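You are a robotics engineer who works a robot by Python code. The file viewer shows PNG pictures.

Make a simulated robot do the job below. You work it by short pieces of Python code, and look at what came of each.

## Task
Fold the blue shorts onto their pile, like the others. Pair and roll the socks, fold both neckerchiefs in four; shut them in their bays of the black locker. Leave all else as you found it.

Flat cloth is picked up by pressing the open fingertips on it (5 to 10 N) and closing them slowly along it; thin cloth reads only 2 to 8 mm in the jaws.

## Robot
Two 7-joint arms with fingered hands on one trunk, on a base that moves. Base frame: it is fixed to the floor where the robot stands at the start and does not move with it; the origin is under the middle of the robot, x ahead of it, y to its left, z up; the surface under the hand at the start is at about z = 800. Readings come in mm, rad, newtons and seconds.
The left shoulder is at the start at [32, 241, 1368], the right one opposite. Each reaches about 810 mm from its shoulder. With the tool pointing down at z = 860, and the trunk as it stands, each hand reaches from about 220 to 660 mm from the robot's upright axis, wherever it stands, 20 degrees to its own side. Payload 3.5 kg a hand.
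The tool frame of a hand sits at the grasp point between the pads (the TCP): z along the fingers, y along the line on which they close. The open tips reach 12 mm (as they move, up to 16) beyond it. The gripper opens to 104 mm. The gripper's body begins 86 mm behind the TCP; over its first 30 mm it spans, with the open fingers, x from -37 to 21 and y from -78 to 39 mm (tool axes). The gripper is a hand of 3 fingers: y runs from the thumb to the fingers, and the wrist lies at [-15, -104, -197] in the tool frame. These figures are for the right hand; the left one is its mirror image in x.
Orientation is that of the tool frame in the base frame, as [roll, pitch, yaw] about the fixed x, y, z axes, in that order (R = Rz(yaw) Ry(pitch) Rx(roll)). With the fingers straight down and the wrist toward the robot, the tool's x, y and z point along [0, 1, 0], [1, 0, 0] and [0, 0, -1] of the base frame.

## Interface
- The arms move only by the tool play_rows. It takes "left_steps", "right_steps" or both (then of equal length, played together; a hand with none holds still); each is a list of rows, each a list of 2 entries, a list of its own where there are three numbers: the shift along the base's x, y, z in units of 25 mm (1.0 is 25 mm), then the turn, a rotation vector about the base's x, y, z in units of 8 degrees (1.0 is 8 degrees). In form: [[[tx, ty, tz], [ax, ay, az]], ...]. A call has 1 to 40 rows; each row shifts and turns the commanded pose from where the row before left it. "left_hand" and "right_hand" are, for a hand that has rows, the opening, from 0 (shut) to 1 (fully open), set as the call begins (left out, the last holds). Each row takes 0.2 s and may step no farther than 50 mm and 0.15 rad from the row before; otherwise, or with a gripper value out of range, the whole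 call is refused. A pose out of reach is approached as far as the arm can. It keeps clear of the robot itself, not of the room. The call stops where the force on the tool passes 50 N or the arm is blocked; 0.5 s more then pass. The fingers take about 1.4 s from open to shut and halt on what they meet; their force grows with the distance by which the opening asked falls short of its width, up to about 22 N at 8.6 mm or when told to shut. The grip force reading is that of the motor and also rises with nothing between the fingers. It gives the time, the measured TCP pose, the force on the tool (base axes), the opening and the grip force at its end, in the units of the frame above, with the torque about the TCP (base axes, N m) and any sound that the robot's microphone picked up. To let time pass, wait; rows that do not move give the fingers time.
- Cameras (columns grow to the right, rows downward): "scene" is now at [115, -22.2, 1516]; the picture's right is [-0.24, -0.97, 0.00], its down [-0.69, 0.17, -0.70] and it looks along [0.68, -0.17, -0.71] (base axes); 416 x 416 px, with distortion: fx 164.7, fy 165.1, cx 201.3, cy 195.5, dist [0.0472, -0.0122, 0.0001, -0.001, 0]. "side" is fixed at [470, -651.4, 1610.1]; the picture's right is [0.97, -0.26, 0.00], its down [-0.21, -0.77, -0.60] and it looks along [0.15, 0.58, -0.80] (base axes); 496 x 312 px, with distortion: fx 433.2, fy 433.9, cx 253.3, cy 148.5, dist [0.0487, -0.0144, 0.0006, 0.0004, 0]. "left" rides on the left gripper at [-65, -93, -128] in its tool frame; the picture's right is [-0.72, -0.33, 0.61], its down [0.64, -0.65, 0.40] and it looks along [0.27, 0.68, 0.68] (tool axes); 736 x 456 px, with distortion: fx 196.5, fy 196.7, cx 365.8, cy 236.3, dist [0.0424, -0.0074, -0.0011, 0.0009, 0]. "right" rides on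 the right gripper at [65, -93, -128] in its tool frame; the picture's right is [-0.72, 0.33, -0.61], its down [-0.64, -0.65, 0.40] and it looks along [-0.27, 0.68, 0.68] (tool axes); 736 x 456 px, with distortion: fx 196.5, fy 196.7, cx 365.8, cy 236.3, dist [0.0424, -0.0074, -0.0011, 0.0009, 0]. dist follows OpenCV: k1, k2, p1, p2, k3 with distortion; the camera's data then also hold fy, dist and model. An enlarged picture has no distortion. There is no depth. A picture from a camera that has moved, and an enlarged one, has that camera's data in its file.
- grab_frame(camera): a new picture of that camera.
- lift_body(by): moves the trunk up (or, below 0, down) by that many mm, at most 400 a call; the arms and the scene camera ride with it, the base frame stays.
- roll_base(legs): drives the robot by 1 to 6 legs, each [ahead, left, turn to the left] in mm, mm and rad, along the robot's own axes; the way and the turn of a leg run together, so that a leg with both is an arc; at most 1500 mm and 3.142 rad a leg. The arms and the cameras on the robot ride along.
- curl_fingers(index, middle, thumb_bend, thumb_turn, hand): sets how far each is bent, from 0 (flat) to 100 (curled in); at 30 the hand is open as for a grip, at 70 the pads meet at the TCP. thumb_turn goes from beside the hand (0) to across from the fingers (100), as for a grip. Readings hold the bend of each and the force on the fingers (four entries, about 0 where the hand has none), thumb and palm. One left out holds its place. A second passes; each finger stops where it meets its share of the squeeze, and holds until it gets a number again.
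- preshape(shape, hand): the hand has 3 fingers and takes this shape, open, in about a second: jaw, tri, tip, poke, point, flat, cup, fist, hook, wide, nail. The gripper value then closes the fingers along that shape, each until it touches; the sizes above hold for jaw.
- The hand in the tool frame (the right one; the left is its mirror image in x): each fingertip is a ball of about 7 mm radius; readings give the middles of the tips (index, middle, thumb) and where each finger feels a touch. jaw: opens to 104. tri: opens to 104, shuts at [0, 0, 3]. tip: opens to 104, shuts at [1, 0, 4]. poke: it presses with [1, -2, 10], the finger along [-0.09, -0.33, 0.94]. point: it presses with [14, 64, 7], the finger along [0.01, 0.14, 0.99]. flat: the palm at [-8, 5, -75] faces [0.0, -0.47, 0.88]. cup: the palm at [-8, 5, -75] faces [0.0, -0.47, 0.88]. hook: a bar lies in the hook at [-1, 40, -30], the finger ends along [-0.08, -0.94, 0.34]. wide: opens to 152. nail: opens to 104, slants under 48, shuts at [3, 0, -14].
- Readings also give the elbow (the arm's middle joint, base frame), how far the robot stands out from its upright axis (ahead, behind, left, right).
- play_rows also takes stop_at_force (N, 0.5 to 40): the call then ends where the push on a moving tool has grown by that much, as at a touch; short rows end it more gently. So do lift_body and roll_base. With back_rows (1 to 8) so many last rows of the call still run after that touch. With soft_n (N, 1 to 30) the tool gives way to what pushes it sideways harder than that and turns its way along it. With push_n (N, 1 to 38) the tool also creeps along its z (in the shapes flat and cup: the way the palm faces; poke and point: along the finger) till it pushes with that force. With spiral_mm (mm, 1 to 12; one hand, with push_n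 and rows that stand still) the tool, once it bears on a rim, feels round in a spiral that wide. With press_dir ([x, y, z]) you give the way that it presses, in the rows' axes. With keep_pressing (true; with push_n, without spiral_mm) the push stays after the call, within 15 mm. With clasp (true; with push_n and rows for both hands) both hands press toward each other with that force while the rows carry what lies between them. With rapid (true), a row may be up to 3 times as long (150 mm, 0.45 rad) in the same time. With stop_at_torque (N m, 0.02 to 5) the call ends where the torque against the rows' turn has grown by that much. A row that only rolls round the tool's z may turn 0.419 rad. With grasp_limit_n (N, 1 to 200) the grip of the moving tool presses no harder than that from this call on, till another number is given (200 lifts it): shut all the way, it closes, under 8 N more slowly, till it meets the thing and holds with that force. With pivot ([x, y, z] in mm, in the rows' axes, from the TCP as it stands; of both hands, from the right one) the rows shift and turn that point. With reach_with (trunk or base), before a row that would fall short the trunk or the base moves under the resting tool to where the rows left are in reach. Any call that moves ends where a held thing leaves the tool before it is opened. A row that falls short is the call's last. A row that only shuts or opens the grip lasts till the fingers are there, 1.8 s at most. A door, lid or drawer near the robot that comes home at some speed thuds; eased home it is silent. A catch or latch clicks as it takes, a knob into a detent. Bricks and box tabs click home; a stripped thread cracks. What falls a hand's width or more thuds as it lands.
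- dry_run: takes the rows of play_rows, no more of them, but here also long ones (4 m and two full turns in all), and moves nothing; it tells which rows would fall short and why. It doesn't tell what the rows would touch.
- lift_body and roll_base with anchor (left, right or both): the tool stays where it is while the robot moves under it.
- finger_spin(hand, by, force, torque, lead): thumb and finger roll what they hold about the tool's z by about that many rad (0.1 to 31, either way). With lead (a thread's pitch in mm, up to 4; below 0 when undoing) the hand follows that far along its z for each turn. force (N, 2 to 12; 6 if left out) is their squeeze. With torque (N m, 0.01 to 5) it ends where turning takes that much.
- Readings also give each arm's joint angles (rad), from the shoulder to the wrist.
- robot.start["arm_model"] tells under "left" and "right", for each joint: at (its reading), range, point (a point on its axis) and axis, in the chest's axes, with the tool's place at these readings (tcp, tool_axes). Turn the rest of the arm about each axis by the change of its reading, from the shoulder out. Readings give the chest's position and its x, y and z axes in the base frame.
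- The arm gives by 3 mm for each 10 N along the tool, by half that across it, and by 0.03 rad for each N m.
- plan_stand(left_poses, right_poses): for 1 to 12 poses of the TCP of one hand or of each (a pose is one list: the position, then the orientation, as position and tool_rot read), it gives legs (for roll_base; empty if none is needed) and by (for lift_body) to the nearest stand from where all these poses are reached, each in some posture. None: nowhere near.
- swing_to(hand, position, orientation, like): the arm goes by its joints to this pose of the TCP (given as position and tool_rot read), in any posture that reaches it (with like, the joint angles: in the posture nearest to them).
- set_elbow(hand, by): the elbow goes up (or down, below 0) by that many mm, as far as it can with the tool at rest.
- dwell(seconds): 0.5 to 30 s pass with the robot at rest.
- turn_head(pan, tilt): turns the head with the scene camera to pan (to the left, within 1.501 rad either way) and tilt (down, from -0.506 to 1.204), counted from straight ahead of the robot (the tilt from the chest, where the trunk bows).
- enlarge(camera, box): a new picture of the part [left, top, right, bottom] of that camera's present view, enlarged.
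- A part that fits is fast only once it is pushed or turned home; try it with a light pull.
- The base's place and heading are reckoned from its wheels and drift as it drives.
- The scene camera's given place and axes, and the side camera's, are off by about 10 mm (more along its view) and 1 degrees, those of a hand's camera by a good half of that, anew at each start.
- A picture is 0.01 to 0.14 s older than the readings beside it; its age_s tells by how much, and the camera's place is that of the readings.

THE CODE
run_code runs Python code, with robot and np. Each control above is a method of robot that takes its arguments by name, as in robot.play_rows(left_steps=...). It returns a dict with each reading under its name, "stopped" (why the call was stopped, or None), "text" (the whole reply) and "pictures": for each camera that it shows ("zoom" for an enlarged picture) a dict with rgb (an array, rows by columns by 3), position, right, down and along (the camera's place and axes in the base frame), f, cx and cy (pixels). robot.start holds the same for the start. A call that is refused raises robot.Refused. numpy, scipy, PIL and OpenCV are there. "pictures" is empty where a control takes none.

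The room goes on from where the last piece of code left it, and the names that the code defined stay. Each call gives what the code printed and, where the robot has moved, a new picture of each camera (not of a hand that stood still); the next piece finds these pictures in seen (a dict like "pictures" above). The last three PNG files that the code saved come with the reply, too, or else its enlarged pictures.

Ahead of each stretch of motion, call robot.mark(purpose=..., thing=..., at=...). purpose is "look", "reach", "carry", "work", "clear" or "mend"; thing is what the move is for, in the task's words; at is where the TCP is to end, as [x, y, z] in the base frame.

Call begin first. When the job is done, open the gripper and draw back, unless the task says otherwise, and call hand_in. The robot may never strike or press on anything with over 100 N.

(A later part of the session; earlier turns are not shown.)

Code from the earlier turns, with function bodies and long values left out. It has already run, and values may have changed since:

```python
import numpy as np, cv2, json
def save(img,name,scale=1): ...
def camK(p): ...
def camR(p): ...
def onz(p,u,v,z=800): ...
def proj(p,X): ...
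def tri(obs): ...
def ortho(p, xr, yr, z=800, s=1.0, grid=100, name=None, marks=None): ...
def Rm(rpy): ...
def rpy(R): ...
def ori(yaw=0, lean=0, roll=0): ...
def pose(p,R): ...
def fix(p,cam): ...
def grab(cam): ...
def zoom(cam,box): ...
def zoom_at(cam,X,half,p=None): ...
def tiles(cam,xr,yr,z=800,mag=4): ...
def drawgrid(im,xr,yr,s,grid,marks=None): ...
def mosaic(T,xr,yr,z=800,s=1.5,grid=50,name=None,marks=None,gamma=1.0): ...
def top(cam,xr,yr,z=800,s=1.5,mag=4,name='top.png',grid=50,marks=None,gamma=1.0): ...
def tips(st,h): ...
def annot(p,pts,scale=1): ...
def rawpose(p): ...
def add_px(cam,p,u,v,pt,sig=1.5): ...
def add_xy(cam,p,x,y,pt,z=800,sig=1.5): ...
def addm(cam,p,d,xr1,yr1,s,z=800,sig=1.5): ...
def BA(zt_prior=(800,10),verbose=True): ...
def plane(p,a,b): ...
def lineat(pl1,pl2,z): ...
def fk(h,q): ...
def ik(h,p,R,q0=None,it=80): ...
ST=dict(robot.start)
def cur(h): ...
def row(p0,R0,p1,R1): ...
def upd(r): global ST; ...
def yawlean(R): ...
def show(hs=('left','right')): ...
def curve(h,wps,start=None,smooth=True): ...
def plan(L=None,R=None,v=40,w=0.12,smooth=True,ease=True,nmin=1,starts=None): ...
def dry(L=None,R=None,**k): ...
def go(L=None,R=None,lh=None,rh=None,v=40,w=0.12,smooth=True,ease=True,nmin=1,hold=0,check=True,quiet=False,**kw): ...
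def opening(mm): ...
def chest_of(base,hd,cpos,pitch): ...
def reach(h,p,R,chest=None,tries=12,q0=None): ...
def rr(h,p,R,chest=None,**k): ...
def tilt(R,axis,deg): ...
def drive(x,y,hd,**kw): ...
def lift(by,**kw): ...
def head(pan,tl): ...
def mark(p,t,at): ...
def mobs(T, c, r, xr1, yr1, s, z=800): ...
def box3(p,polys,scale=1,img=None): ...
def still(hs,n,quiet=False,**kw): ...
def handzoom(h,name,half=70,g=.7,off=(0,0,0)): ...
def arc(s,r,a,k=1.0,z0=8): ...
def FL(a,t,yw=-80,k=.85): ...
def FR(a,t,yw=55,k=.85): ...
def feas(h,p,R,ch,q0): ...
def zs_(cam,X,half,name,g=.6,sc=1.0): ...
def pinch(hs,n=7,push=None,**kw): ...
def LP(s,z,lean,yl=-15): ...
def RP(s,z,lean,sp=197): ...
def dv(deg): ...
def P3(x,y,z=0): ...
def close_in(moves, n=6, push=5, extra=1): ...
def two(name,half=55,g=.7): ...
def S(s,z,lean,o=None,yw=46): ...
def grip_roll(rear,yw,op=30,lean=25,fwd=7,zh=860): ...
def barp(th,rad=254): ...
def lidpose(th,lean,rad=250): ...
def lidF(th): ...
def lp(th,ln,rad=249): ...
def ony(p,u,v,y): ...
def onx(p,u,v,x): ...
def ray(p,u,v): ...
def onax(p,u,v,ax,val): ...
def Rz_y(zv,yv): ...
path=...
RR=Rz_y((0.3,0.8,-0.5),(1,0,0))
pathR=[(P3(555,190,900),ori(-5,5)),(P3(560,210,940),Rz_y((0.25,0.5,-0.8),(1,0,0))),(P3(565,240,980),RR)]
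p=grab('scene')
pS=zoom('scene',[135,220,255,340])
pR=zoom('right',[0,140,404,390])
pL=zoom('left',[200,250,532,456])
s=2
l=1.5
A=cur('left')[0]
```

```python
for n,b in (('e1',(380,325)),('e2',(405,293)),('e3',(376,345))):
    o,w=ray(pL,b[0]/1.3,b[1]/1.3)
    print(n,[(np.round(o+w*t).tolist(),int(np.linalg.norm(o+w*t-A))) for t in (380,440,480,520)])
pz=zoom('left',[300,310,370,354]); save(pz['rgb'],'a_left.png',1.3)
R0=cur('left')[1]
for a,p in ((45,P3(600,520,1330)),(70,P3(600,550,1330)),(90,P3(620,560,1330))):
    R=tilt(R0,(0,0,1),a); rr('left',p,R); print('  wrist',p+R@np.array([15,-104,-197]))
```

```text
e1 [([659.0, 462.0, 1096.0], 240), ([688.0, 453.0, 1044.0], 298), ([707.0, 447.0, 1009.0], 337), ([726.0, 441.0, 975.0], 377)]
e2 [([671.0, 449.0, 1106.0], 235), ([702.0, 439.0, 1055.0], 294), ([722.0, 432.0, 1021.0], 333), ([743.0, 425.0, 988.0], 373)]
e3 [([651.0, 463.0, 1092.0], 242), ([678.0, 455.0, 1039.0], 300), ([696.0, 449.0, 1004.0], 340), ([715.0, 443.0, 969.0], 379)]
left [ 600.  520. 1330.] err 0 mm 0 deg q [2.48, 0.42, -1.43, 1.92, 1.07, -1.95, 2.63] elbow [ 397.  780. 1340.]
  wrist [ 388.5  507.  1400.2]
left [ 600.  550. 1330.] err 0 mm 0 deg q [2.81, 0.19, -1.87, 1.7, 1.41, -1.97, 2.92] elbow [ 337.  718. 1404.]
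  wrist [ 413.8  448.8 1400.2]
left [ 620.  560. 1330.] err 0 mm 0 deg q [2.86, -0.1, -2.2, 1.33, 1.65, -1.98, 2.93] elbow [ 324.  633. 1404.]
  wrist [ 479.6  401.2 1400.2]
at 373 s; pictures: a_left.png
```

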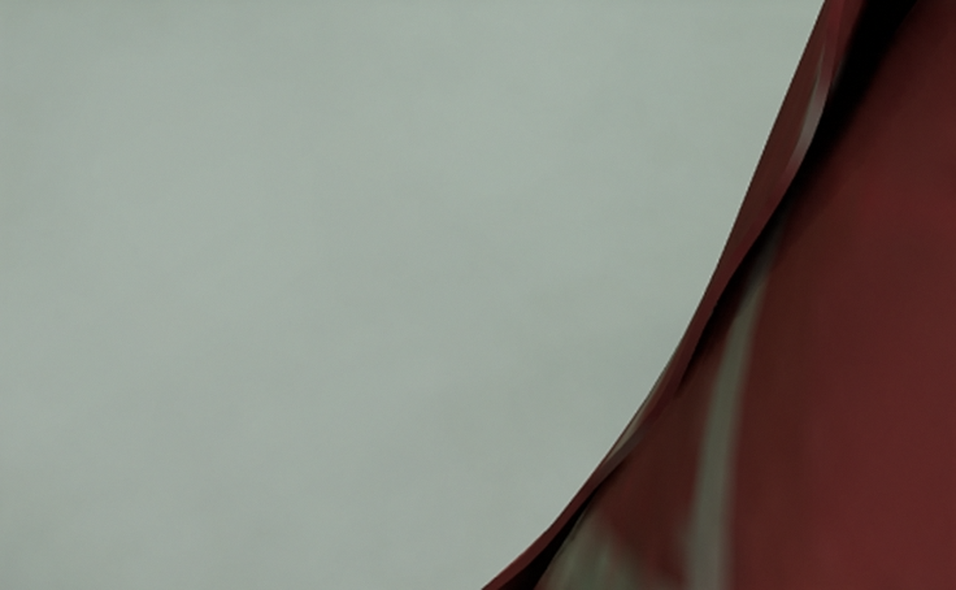

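```python
R1=Rz_y((-0.1,-0.7,-0.7),(1,-0.6,0)); R2=Rz_y((0.0,-0.4,-0.9),(0.7,-0.75,0)); R3=ori(-50,10)
path=[(P3(665,400,1296),R1),(P3(560,470,1120),R2),(P3(410,560,930),R3)]
for p,R in path: rr('left',p,R)
pathR=[(P3(555,200,985),Rz_y((0.28,0.65,-0.7),(1,0,0))),(P3(570,200,975),Rz_y((0.2,0.4,-0.9),(1,0.2,0))),(P3(600,230,950),ori(25,8))]
mark('work','red neckerchief (trail it on the table to bare a second corner)',[410,560,930])
go(L=path,R=pathR,v=30,w=.11)
head(0.0,0.78)
top('scene',(300,950),(150,750),z=806,s=1.3,mag=3,name='top.png',grid=50,gamma=0.8)
pR=zoom_at('right',P3(700,400,815),130)
if pR is not None: save(pR['rgb'],'a_right.png',1.3)
```

```text
left [ 665.  400. 1296.] err 0 mm 0 deg q [1.78, 0.15, -0.54, 1.27, 1.18, -1.43, 0.84] elbow [ 481.  706. 1179.]
left [ 560.  470. 1120.] err 0 mm 0 deg q [1.34, 0.49, -0.58, 2.07, 1.22, -1.49, 0.64] elbow [ 448.  807. 1058.]
code12:33: RuntimeWarning: divide by zero encountered in scalar divide
  q=np.clip(q+dq*min(1,.4/np.abs(dq).max()),lo,hi)
left [410. 560. 930.] err 58 mm 7 deg q [0.86, 0.97, -0.78, 2.48, 1.06, -1.2, 0.43] elbow [ 329.  925. 1013.]
Traceback (most recent call last):
  File "code157", line 6, in <module>
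    go(L=path,R=pathR,v=30,w=.11)
    ~~^^^^^^^^^^^^^^^^^^^^^^^^^^^
  File "code14", line 64, in go
    if 'would fall short' in t or 'refus' in t: raise RuntimeError('not run: '+t)
                                                ^^^^^^^^^^^^^^^^^^^^^^^^^^^^^^^^^
RuntimeError: not run: left hand would fall short: row 19, 20, 21, 22, 23 (row 19: joint 4 at its end (1 is at the shoulder); short by 15.0 mm and 0.017 rad; the last pose is in reach with the trunk moved by 150.0 mm; with reach_with the robot looks for a place from which the rows are in reach)
left fingertips at the last pose, as now bent (base frame): [[411.0, 551.0, 929.0], [423.0, 562.0, 930.0], [410.0, 564.0, 929.0]]
right fingertips at the last pose, as now bent (base frame): [[622.0, 246.0, 950.0], [629.0, 231.0, 950.0], [575.0, 218.0, 943.0]]
at 373 s; pictures: scene, side
```

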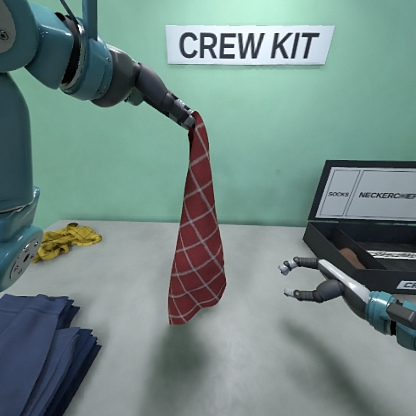

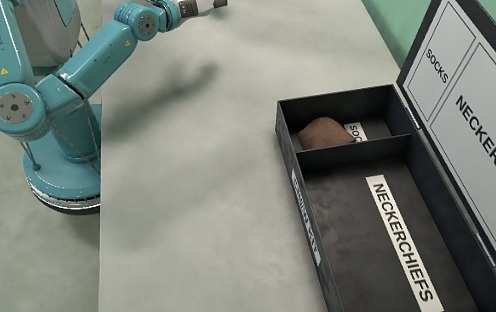

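```python
R2=Rz_y((-0.1,-0.35,-0.9),(0.7,-0.75,0)); R3=ori(-50,-8)
path=[(P3(680,385,1296),R1),(P3(580,460,1100),R2),(P3(450,555,890),R3)]
for p,R in path: rr('left',p,R)
mark('work','red neckerchief (trail it on the table to bare a second corner)',[450,555,890])
go(L=path,R=pathR,v=30,w=.11)
head(0.0,0.78)
top('scene',(350,1000),(150,750),z=806,s=1.3,mag=3,name='top.png',grid=50,gamma=0.8)
pR=zoom_at('right',P3(720,400,815),130)
if pR is not None: save(pR['rgb'],'a_right.png',1.3)
```

```text
left [ 680.  385. 1296.] err 0 mm 0 deg q [1.81, 0.1, -0.56, 1.16, 1.17, -1.39, 0.79] elbow [ 480.  691. 1188.]
left [ 580.  460. 1100.] err 0 mm 0 deg q [1.36, 0.43, -0.63, 1.91, 1.26, -1.51, 0.56] elbow [ 455.  790. 1059.]
left [450. 555. 890.] err 0 mm 0 deg q [0.85, 0.7, -0.8, 2.46, 0.92, -1.67, 0.5] elbow [359. 863. 967.]
t 377.8 stopped: None base [82.6, 461.0, -0.071] chest [144.2, 457.9, 1149.0]
left [450.8 554.8 889.6] yaw -50 z [-0.1, 0.1, -0.99] F [-0.3, 0.5, 0.2] w 0.0 gf 22.7 ff [0.0, 0.1, 0.0, 0.0, 0.1, 0.0] q [1.0, 0.787, -0.967, 2.452, 0.963, -1.543, 0.588]
right [599.5 228.6 950.4] yaw 25 z [0.12, 0.06, -0.99] F [0.9, 1.0, -0.3] w 39.0 gf 0.1 ff [0.0, 0.1, 0.0, 0.0, 0.0, 0.1] q [1.021, 0.897, -0.71, 2.077, 0.979, -1.257, 0.412]
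["left joints allow a turn about the tool's z of: [3.84, -0.349]", "right joints allow a turn about the tool's z of: [2.443, -3.316]"]
at 379 s; pictures: scene, right, left, side, top.png, a_right.png
```

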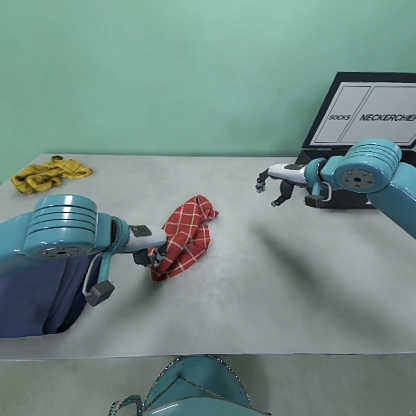

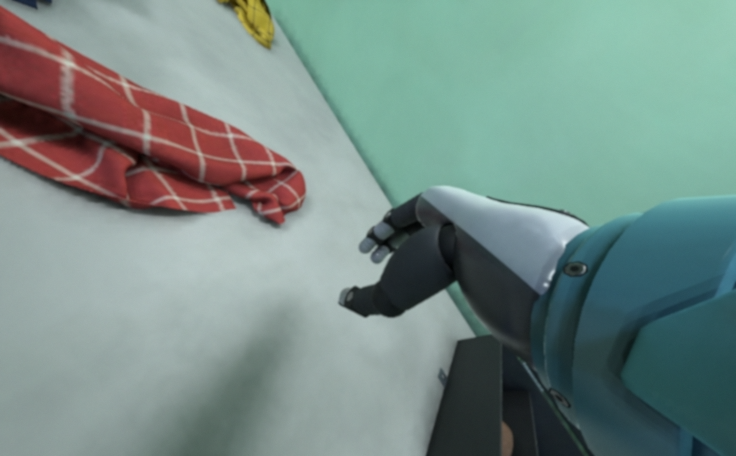

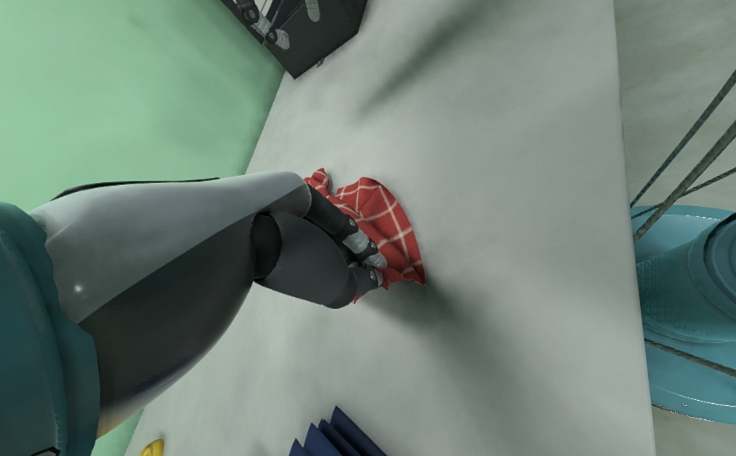

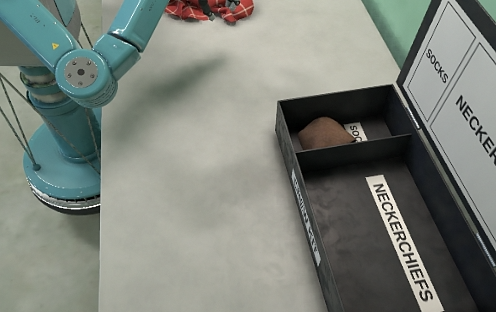

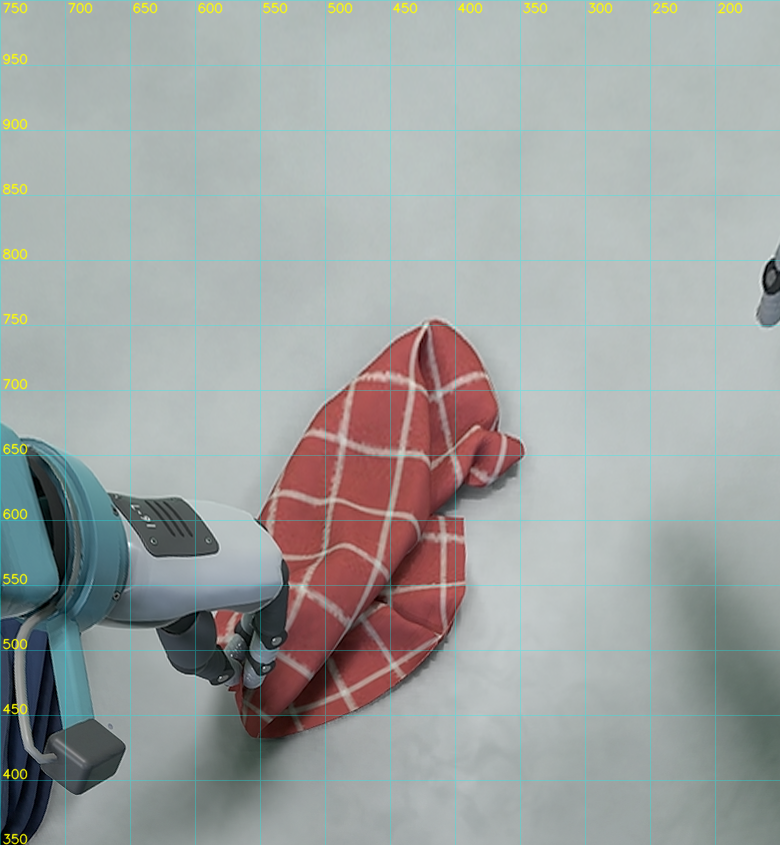

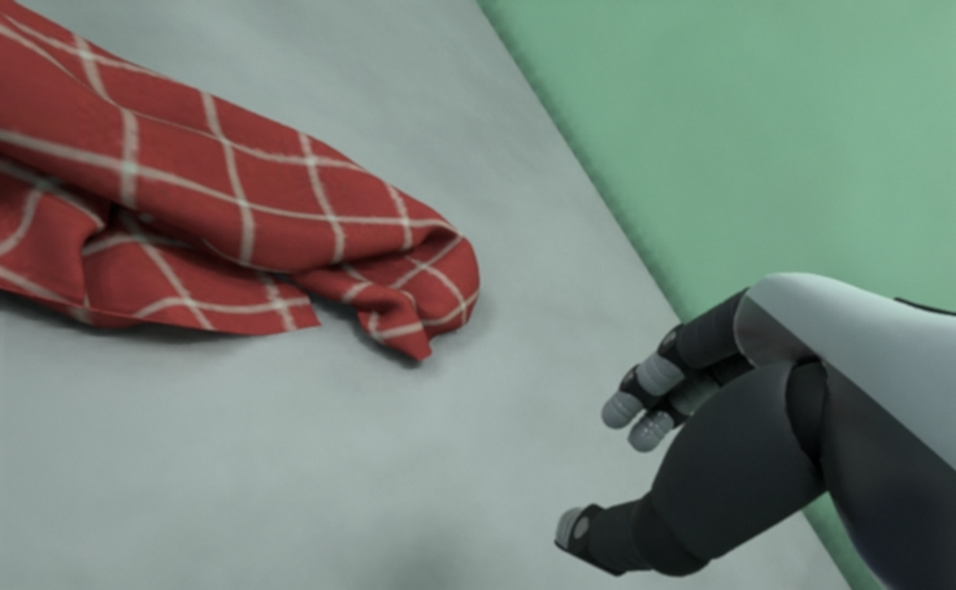

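```python
top('scene',(510,670),(340,500),z=803,s=5,mag=6,name='top.png',grid=20,gamma=0.8)
pR=zoom_at('right',P3(585,410,810),45); save(pR['rgb'],'a_right.png',1.3)
pL=zoom_at('left',P3(480,500,840),75); save(pL['rgb'],'a_left.png',1.3)
for y in (120,135,150): rr('right',P3(585,408,811),ori(y,0))
```

```text
right [585. 408. 811.] err 0 mm 0 deg q [1.27, 0.18, -1.14, 1.04, 1.64, -1.5, -1.43] elbow [ 418.  169. 1017.]
right [585. 408. 811.] err 0 mm 0 deg q [1.33, 0.07, -1.18, 0.83, 1.66, -1.64, -1.73] elbow [ 429.  204. 1033.]
right [585. 408. 811.] err 0 mm 0 deg q [1.4, -0.08, -1.23, 0.57, 1.64, -1.78, -2.05] elbow [ 434.  248. 1052.]
at 379 s; pictures: top.png, a_right.png, a_left.png
```

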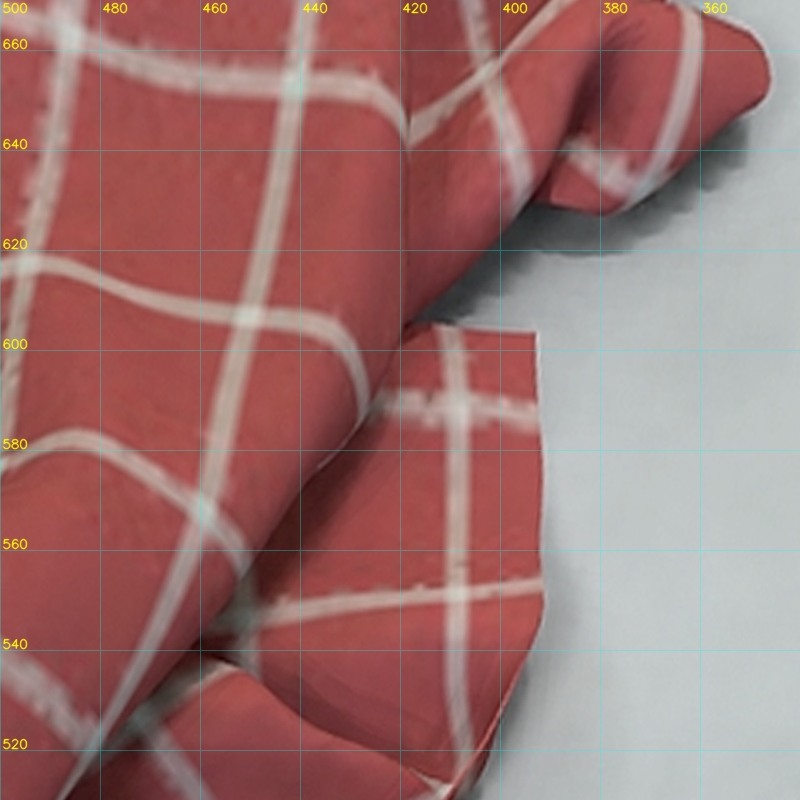

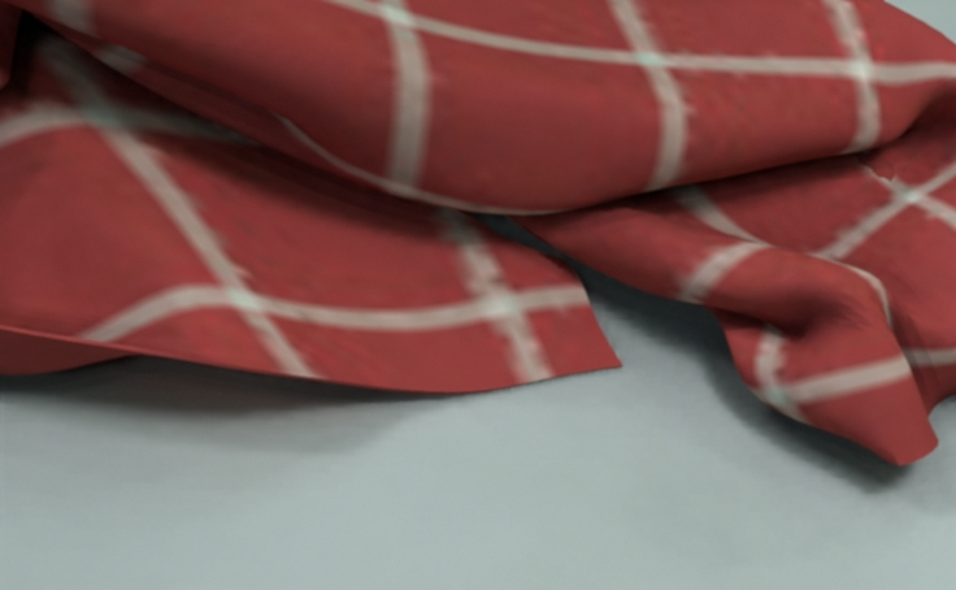

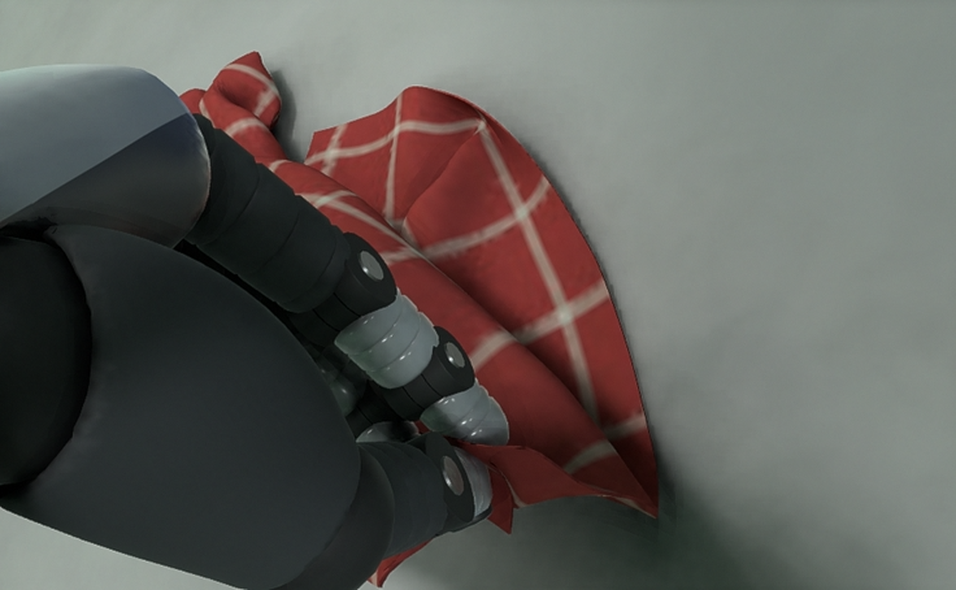

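```python
B=onz(pR,621/1.3,366/1.3,803); print(B)
B=P3(602,396,0)*0.5+P3(B[0],B[1],0)*0.5
yb=143; db=P3(np.cos(np.radians(yb)),np.sin(np.radians(yb)),0)
tb=B+db*25
mark('reach','red neckerchief (second corner)',[tb[0],tb[1],812])
go(R=[(P3(600,330,905),ori(90,3)),(P3(590,395,870),ori(135,1)),(tb+P3(0,0,842),ori(yb,0.5))],rh=opening(31),v=30,w=.14)
pR=zoom_at('right',B+P3(-15,12,810),50); save(pR['rgb'],'a_right.png',1.3)
print(tips(ST,'right'), np.array(proj(pR,B+P3(0,0,803)))*1.3)
```

```text
[608.3 394.1 803. ]
t 383.0 stopped: None base [82.6, 461.0, -0.071] chest [144.2, 457.9, 1149.0]
right [585.9 411.6 841.2] yaw 143 z [-0.01, 0.0, -1.0] F [0.4, -0.2, 0.0] w 29.6 gf 0.0 ff [0.1, 0.0, 0.0, 0.0, 0.1, 0.0] q [1.37, -0.007, -1.084, 0.747, 1.593, -1.798, -1.822]
["right joints allow a turn about the tool's z of: [2.967, -0.349]"]
[[565.1 419.7 837.8]
 [574.3 434.  837.4]
 [603.6 397.5 837.5]] [[400.6 404.6]]
at 383 s; pictures: scene, right, side, a_right.png
```

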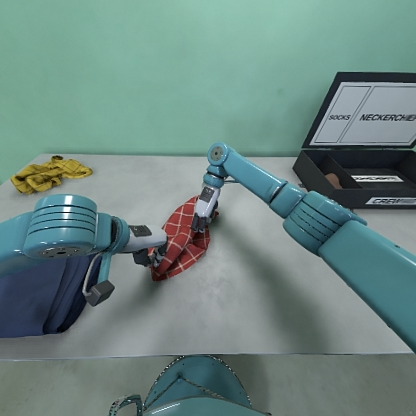

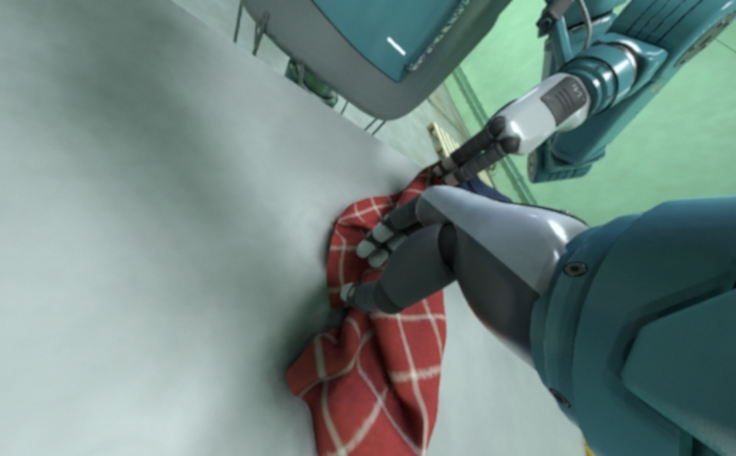

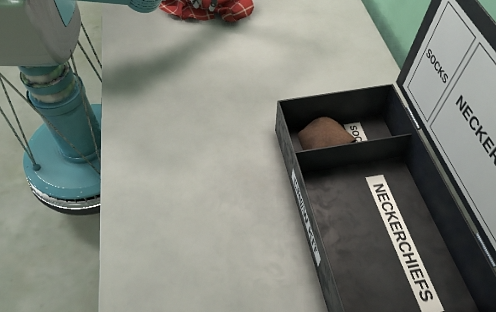

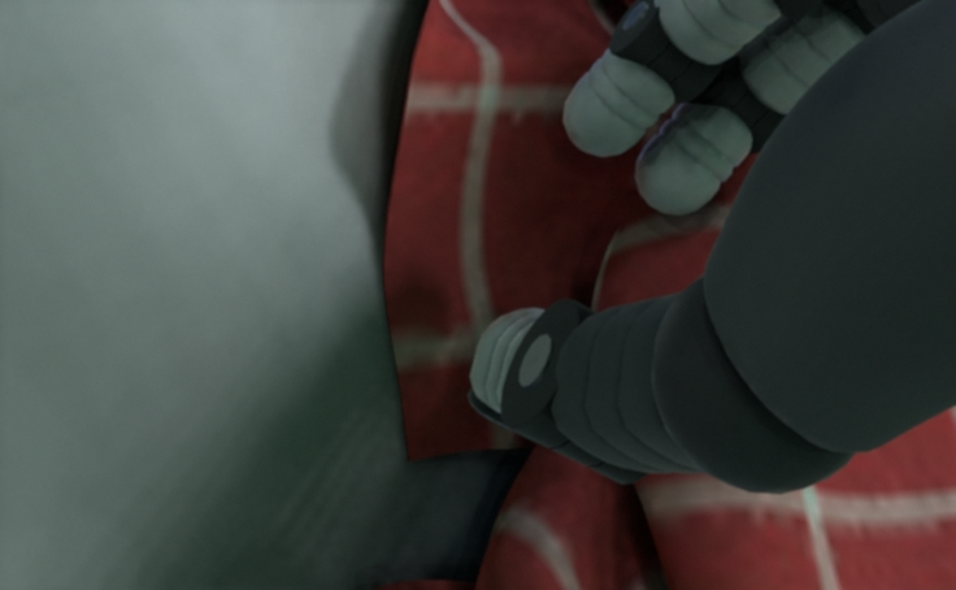

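```python
print('tip',onz(pR,408/1.3,459/1.3,803),'edge',onz(pR,385/1.3,260/1.3,803),onz(pR,500/1.3,451/1.3,803))
for z in (806,815,825): print(z,onz(pR,597/1.3,295/1.3,z),onz(pR,617/1.3,232/1.3,z))
zs_('left',P3(585,415,820),30,'a_left.png',0.8,1.3)
zs_('scene',P3(585,415,820),22,'a_scene.png',0.8,2)
```

```text
tip [613.4 395.4 803. ] edge [581.8 394.8 803. ] [613.9 412.5 803. ]
806 [589.3 435.9 806. ] [577.3 443.4 806. ]
815 [591.5 428.5 815. ] [580.1 435.6 815. ]
825 [594.  420.2 825. ] [583.3 426.9 825. ]
at 383 s; pictures: a_left.png, a_scene.png
```

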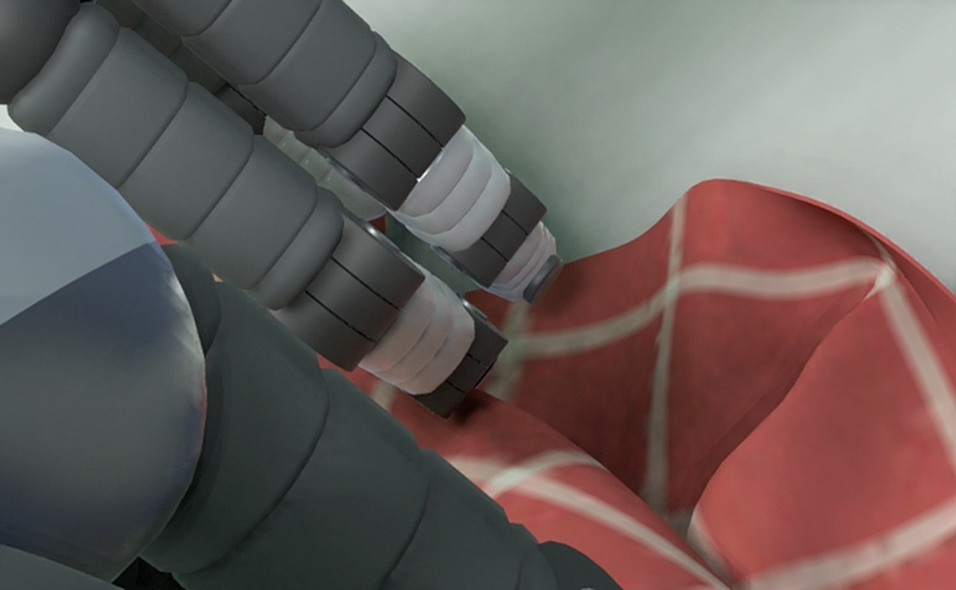

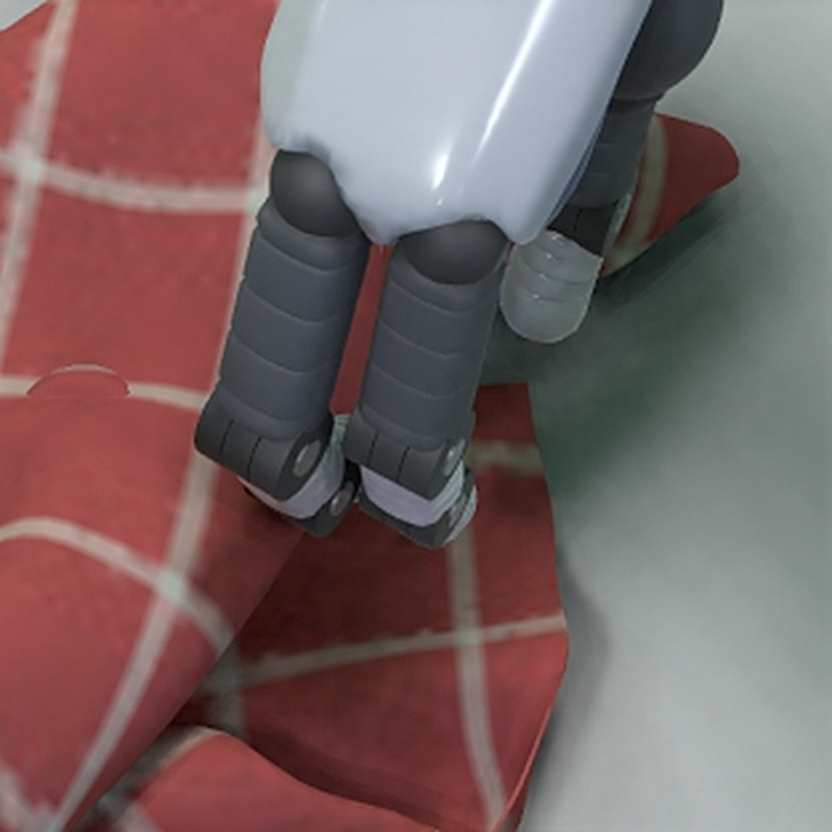

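```python
yb=155; db=P3(np.cos(np.radians(yb)),np.sin(np.radians(yb)),0)
tb=P3(607.5,399.5,0)+db*22.3
go(R=[(tb+P3(-3,-11,834),ori(yb-3,0.3)),(tb+P3(-1,-5,820),ori(yb,0.3))],v=10,quiet=True,ease=False)
go(R=[(tb+P3(0,0,815),ori(yb,0.3)),(tb+P3(0,0,806),ori(yb,0.3))],v=5,stop_at_force=5,quiet=True)
still(['right'],4,push_n=7)
print(tips(ST,'right'),ST['right_finger forces'])
pR=zoom_at('right',tb+P3(0,0,808),50); save(pR['rgb'],'a_right.png',1.3)
zs_('scene',P3(585,415,820),22,'a_scene.png',0.8,2)
```

```text
t 386.9 stopped: None base [82.6, 461.0, -0.071] chest [144.7, 457.3, 1148.2]
right [587.9 409.3 812.7] yaw 155 z [-0.01, 0.01, -1.0] F [-1.1, -1.3, 6.7] w 30.5 gf 0.1 ff [0.0, 0.1, 0.1, 0.0, 0.2, 0.0] q [1.447, -0.19, -1.26, 0.34, 1.637, -1.824, -2.232]
["right joints allow a turn about the tool's z of: [4.887, 0.0]"]
[[565.9 412.7 809.2]
 [572.4 428.3 808.3]
 [610.  399.5 809.6]] [0.0, 0.1, 0.1, 0.0, 0.2, 0.0]
at 387 s; pictures: scene, right, side, a_right.png, a_scene.png
```

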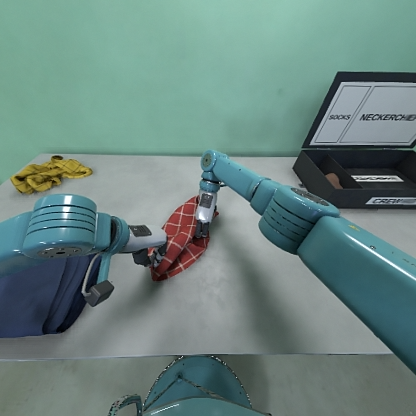

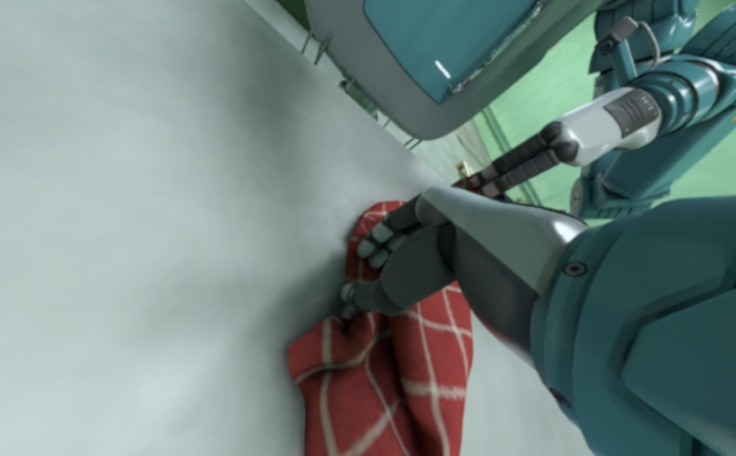

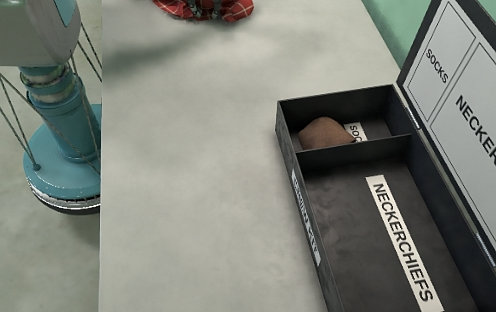

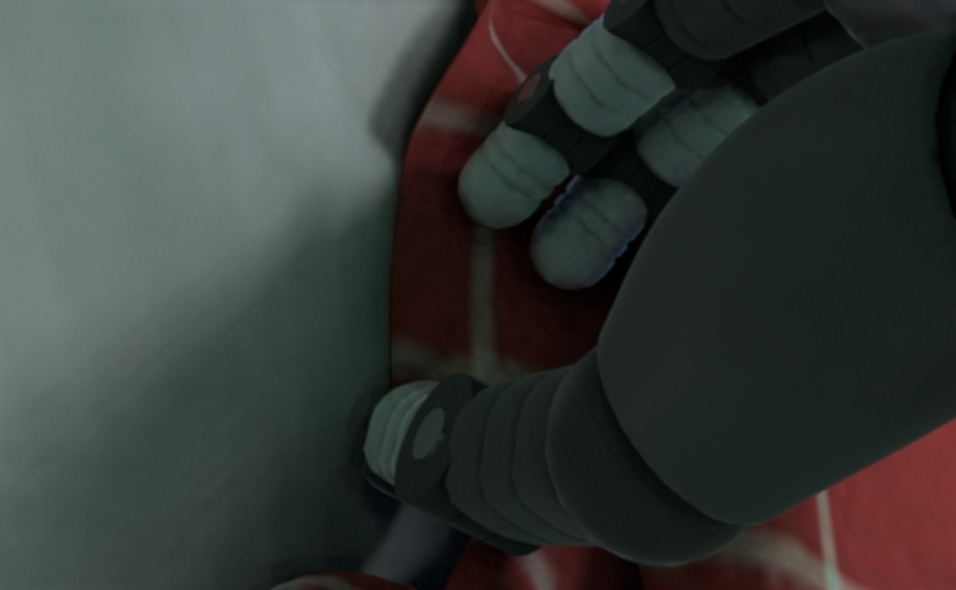

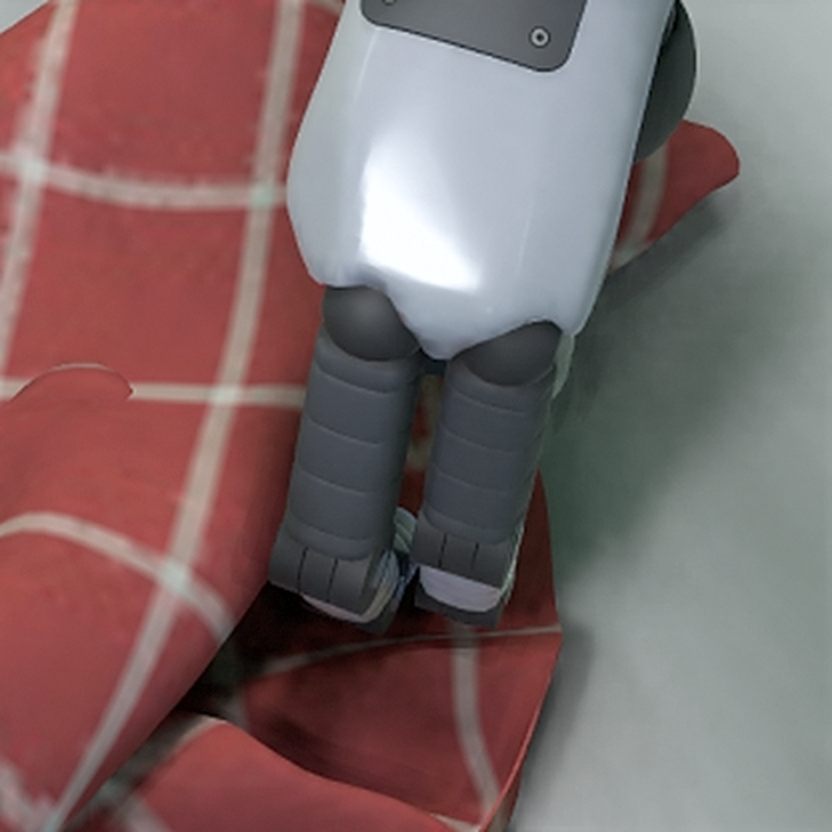

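```python
mark('work','red neckerchief (pinch the second corner)',[588,409,812])
still(['right'],6,right_hand=0.0,push_n=7,grasp_limit_n=7,quiet=True)
still(['right'],2,right_hand=0.0,grasp_limit_n=200)
pR=zoom_at('right',tb+P3(0,0,808),50); save(pR['rgb'],'a_right0.png',1.3)
mark('work','red neckerchief (spread)',[580,370,865])
go(R=[(P3(583,392,835),ori(145,0)),(P3(578,365,868),ori(125,0))],v=16,w=.12)
pR=zoom_at('right',cur('right')[0]-P3(0,0,15),70); save(pR['rgb'],'a_right.png',1.3)
zs_('scene',P3(580,430,830),50,'a_scene.png',0.8,2)
```

```text
t 389.4 stopped: None base [82.6, 461.0, -0.071] chest [144.9, 457.3, 1148.1]
right [588.4 408.8 811.6] yaw 155 z [-0.0, 0.0, -1.0] F [-0.2, -0.7, 4.5] w 0.0 gf 22.1 ff [0.0, 0.0, 0.0, 0.0, 0.0, 0.0] q [1.447, -0.19, -1.26, 0.339, 1.635, -1.822, -2.234]
["right joints allow a turn about the tool's z of: [4.887, 0.0]"]
t 391.5 stopped: None base [82.6, 461.0, -0.071] chest [145.3, 457.4, 1147.8]
right [578.  364.6 869.6] yaw 125 z [0.0, -0.0, -1.0] F [-0.1, 0.1, -0.4] w 0.0 gf 22.0 ff [0.0, 0.0, 0.0, 0.0, 0.1, 0.0] q [1.374, 0.325, -1.164, 1.201, 1.772, -1.6, -1.419]
["right joints allow a turn about the tool's z of: [4.014, -1.745]"]
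at 392 s; pictures: scene, right, side, a_right0.png, a_right.png, a_scene.png
```

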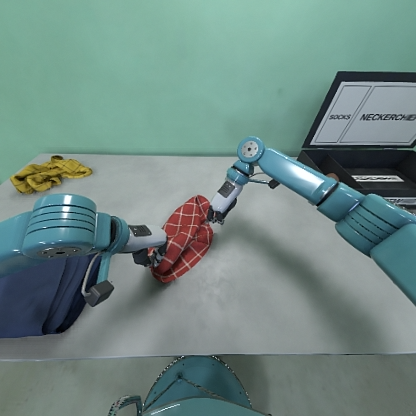

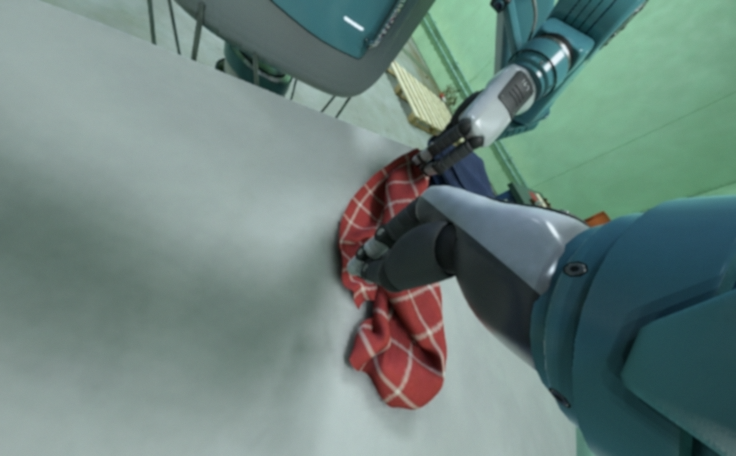

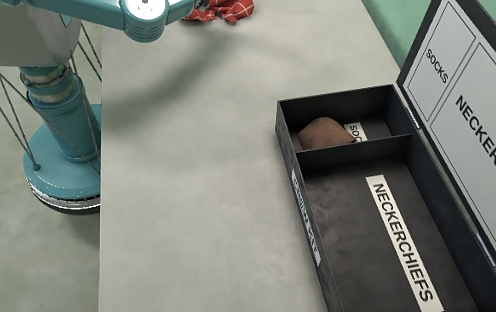

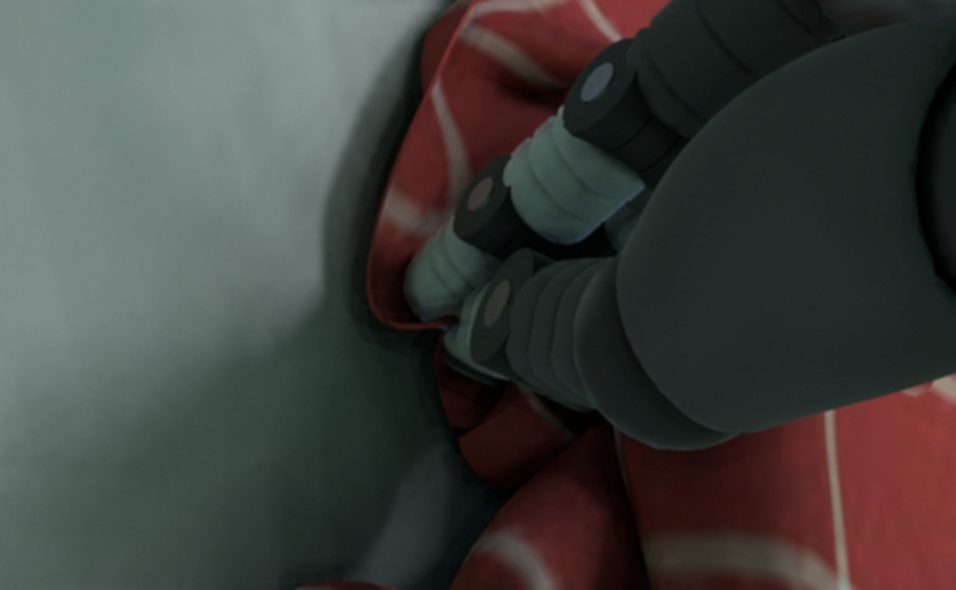

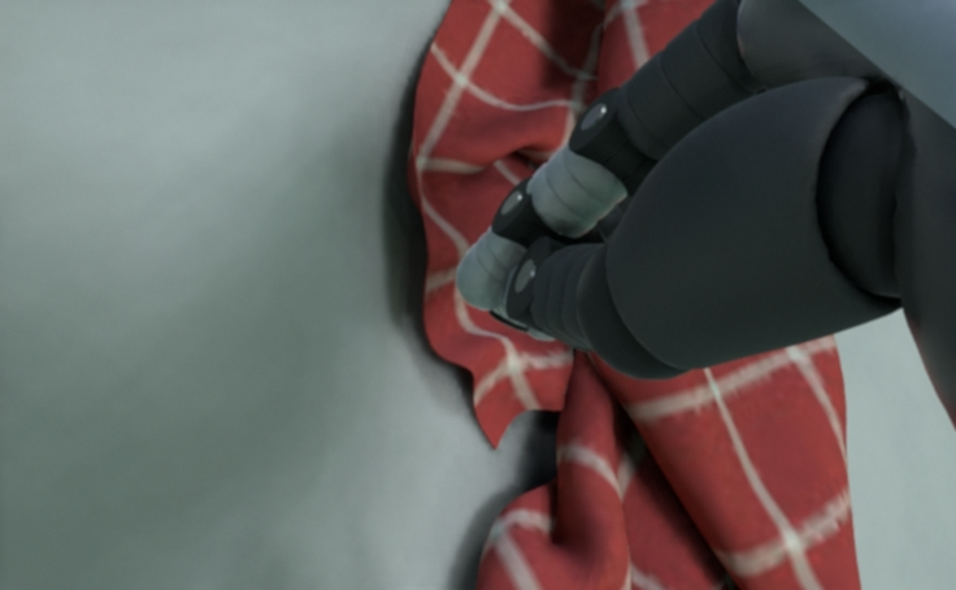

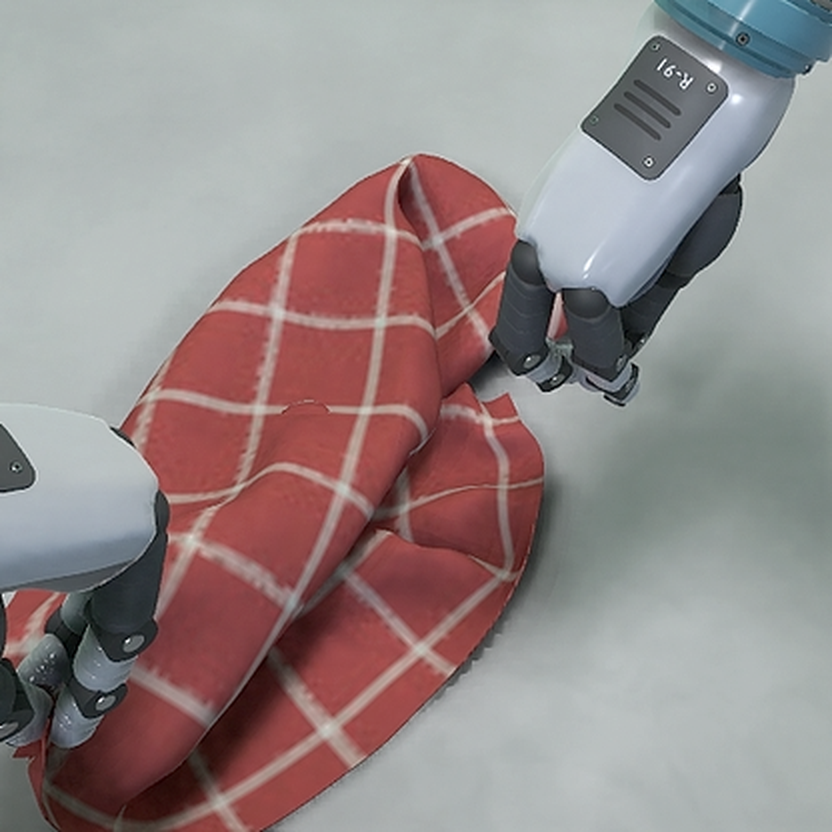

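```python
top('scene',(520,640),(360,480),z=803,s=6.5,mag=6,name='top.png',grid=20,gamma=0.8)
pR=zoom_at('right',P3(590,410,808),45); save(pR['rgb'],'a_right.png',1.3)
pL=zoom_at('left',P3(585,415,808),25); save(pL['rgb'],'a_left.png',1.3)
```

```text
at 393 s; pictures: top.png, a_right.png, a_left.png
```

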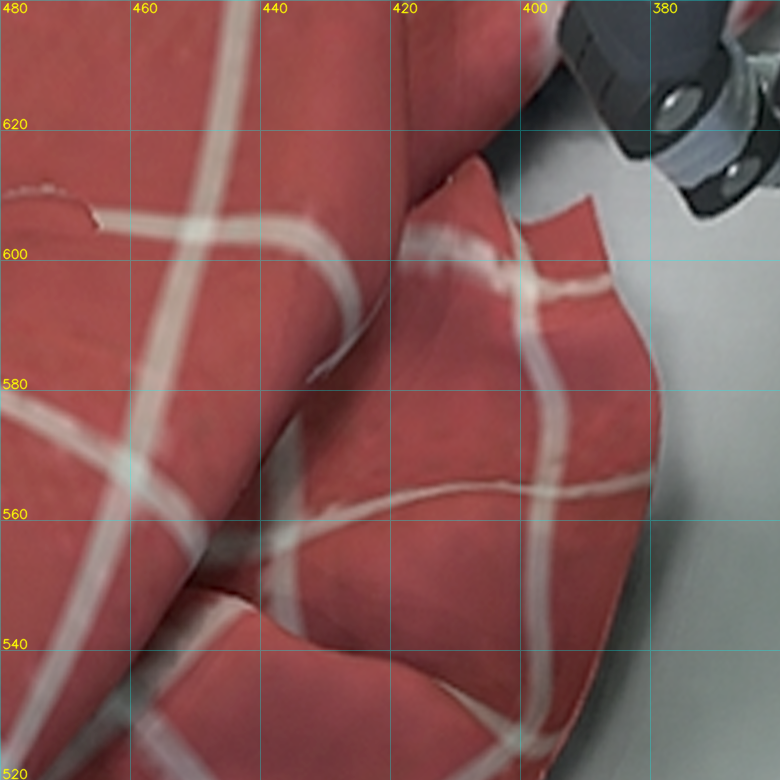

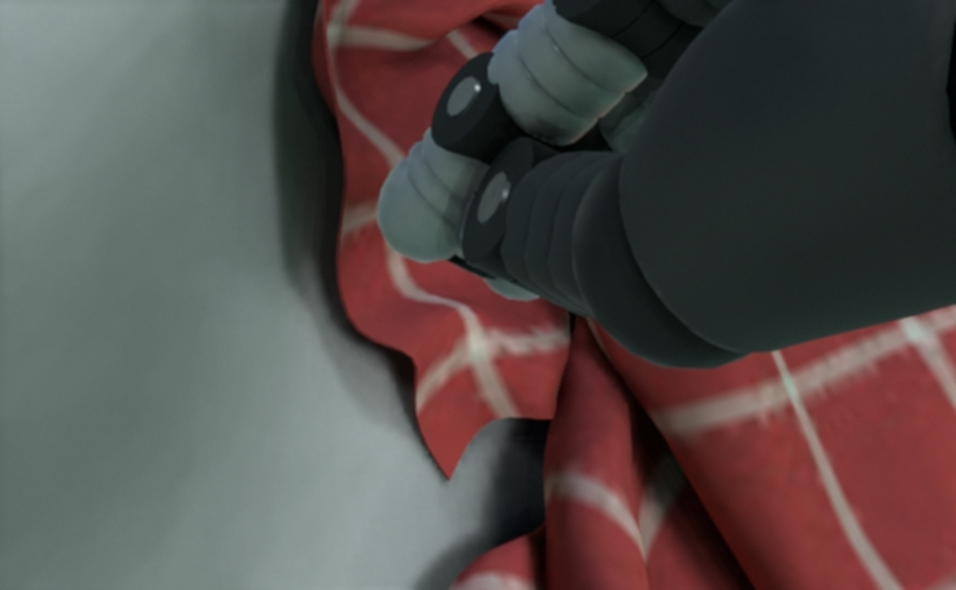

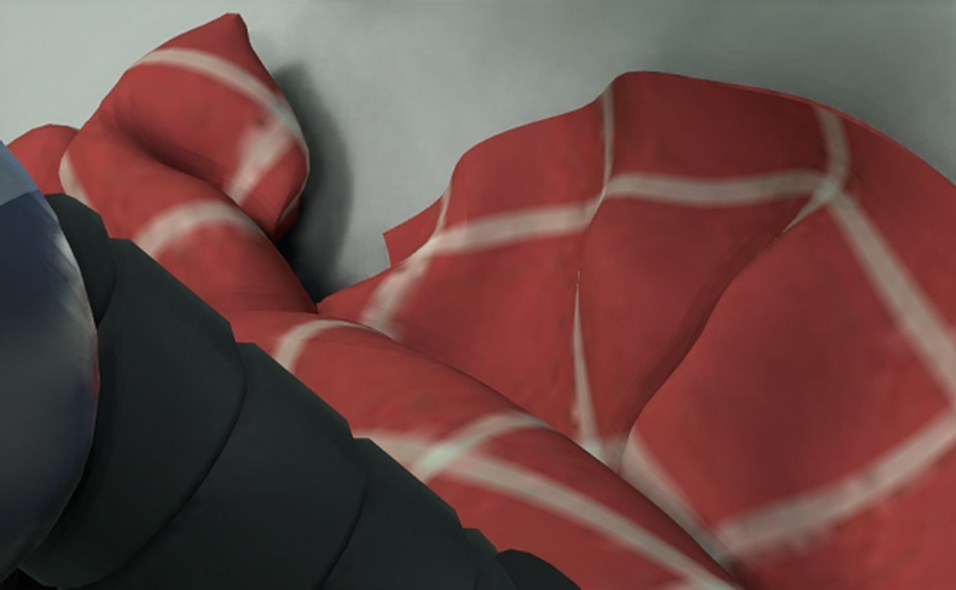

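```python
B=onz(pR,448/1.3,479/1.3,803); print(B); B[2]=0
yb=152; db=P3(np.cos(np.radians(yb)),np.sin(np.radians(yb)),0)
th=B+P3(-5.5,5,0); tb=th+db*25; print(th,tb)
mark('mend','red neckerchief (pinch the second corner again)',[tb[0],tb[1],812])
go(R=[(tb+P3(-2,-12,838),ori(yb-6,1)),(tb+P3(-1,-4,821),ori(yb,1.2))],rh=opening(37),v=14,quiet=True,ease=False)
go(R=[(tb+P3(0,0,815),ori(yb,1.2)),(tb+P3(0,0,806),ori(yb,1.2))],v=5,stop_at_force=5,quiet=True)
still(['right'],4,push_n=8)
def bal(h):
    R=cur(h)[1]; print(h,'torque about tool x %.2f'%(np.array(ST[h+'_ft_torque'])@R[:,0]),'Fz',ST[h+'_ft_force'][2],'tips z',tips(ST,h)[:,2].round(1),ST[h+'_finger forces'])
bal('right')
pR=zoom_at('right',tb+P3(0,0,808),50); save(pR['rgb'],'a_right.png',1.3)
zs_('scene',P3(585,415,820),22,'a_scene.png',0.8,2)
```

```text
[616.7 391.5 803. ]
[611.2 396.5   0. ] [589.1 408.2   0. ]
t 397.4 stopped: None base [82.6, 461.0, -0.071] chest [144.7, 457.3, 1147.9]
right [589.5 408.2 813.4] yaw 152 z [-0.02, 0.01, -1.0] F [-0.4, -0.1, 10.0] w 36.1 gf 0.0 ff [0.0, 0.0, 0.0, 0.1, 0.3, 0.0] q [1.452, -0.187, -1.276, 0.325, 1.674, -1.806, -2.197]
["right joints allow a turn about the tool's z of: [4.712, 0.0]"]
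right torque about tool x -0.02 Fz 10.0 tips z [809.8 809.6 810.2] [0.0, 0.0, 0.0, 0.1, 0.3, 0.0]
at 397 s; pictures: scene, right, side, a_right.png, a_scene.png
```

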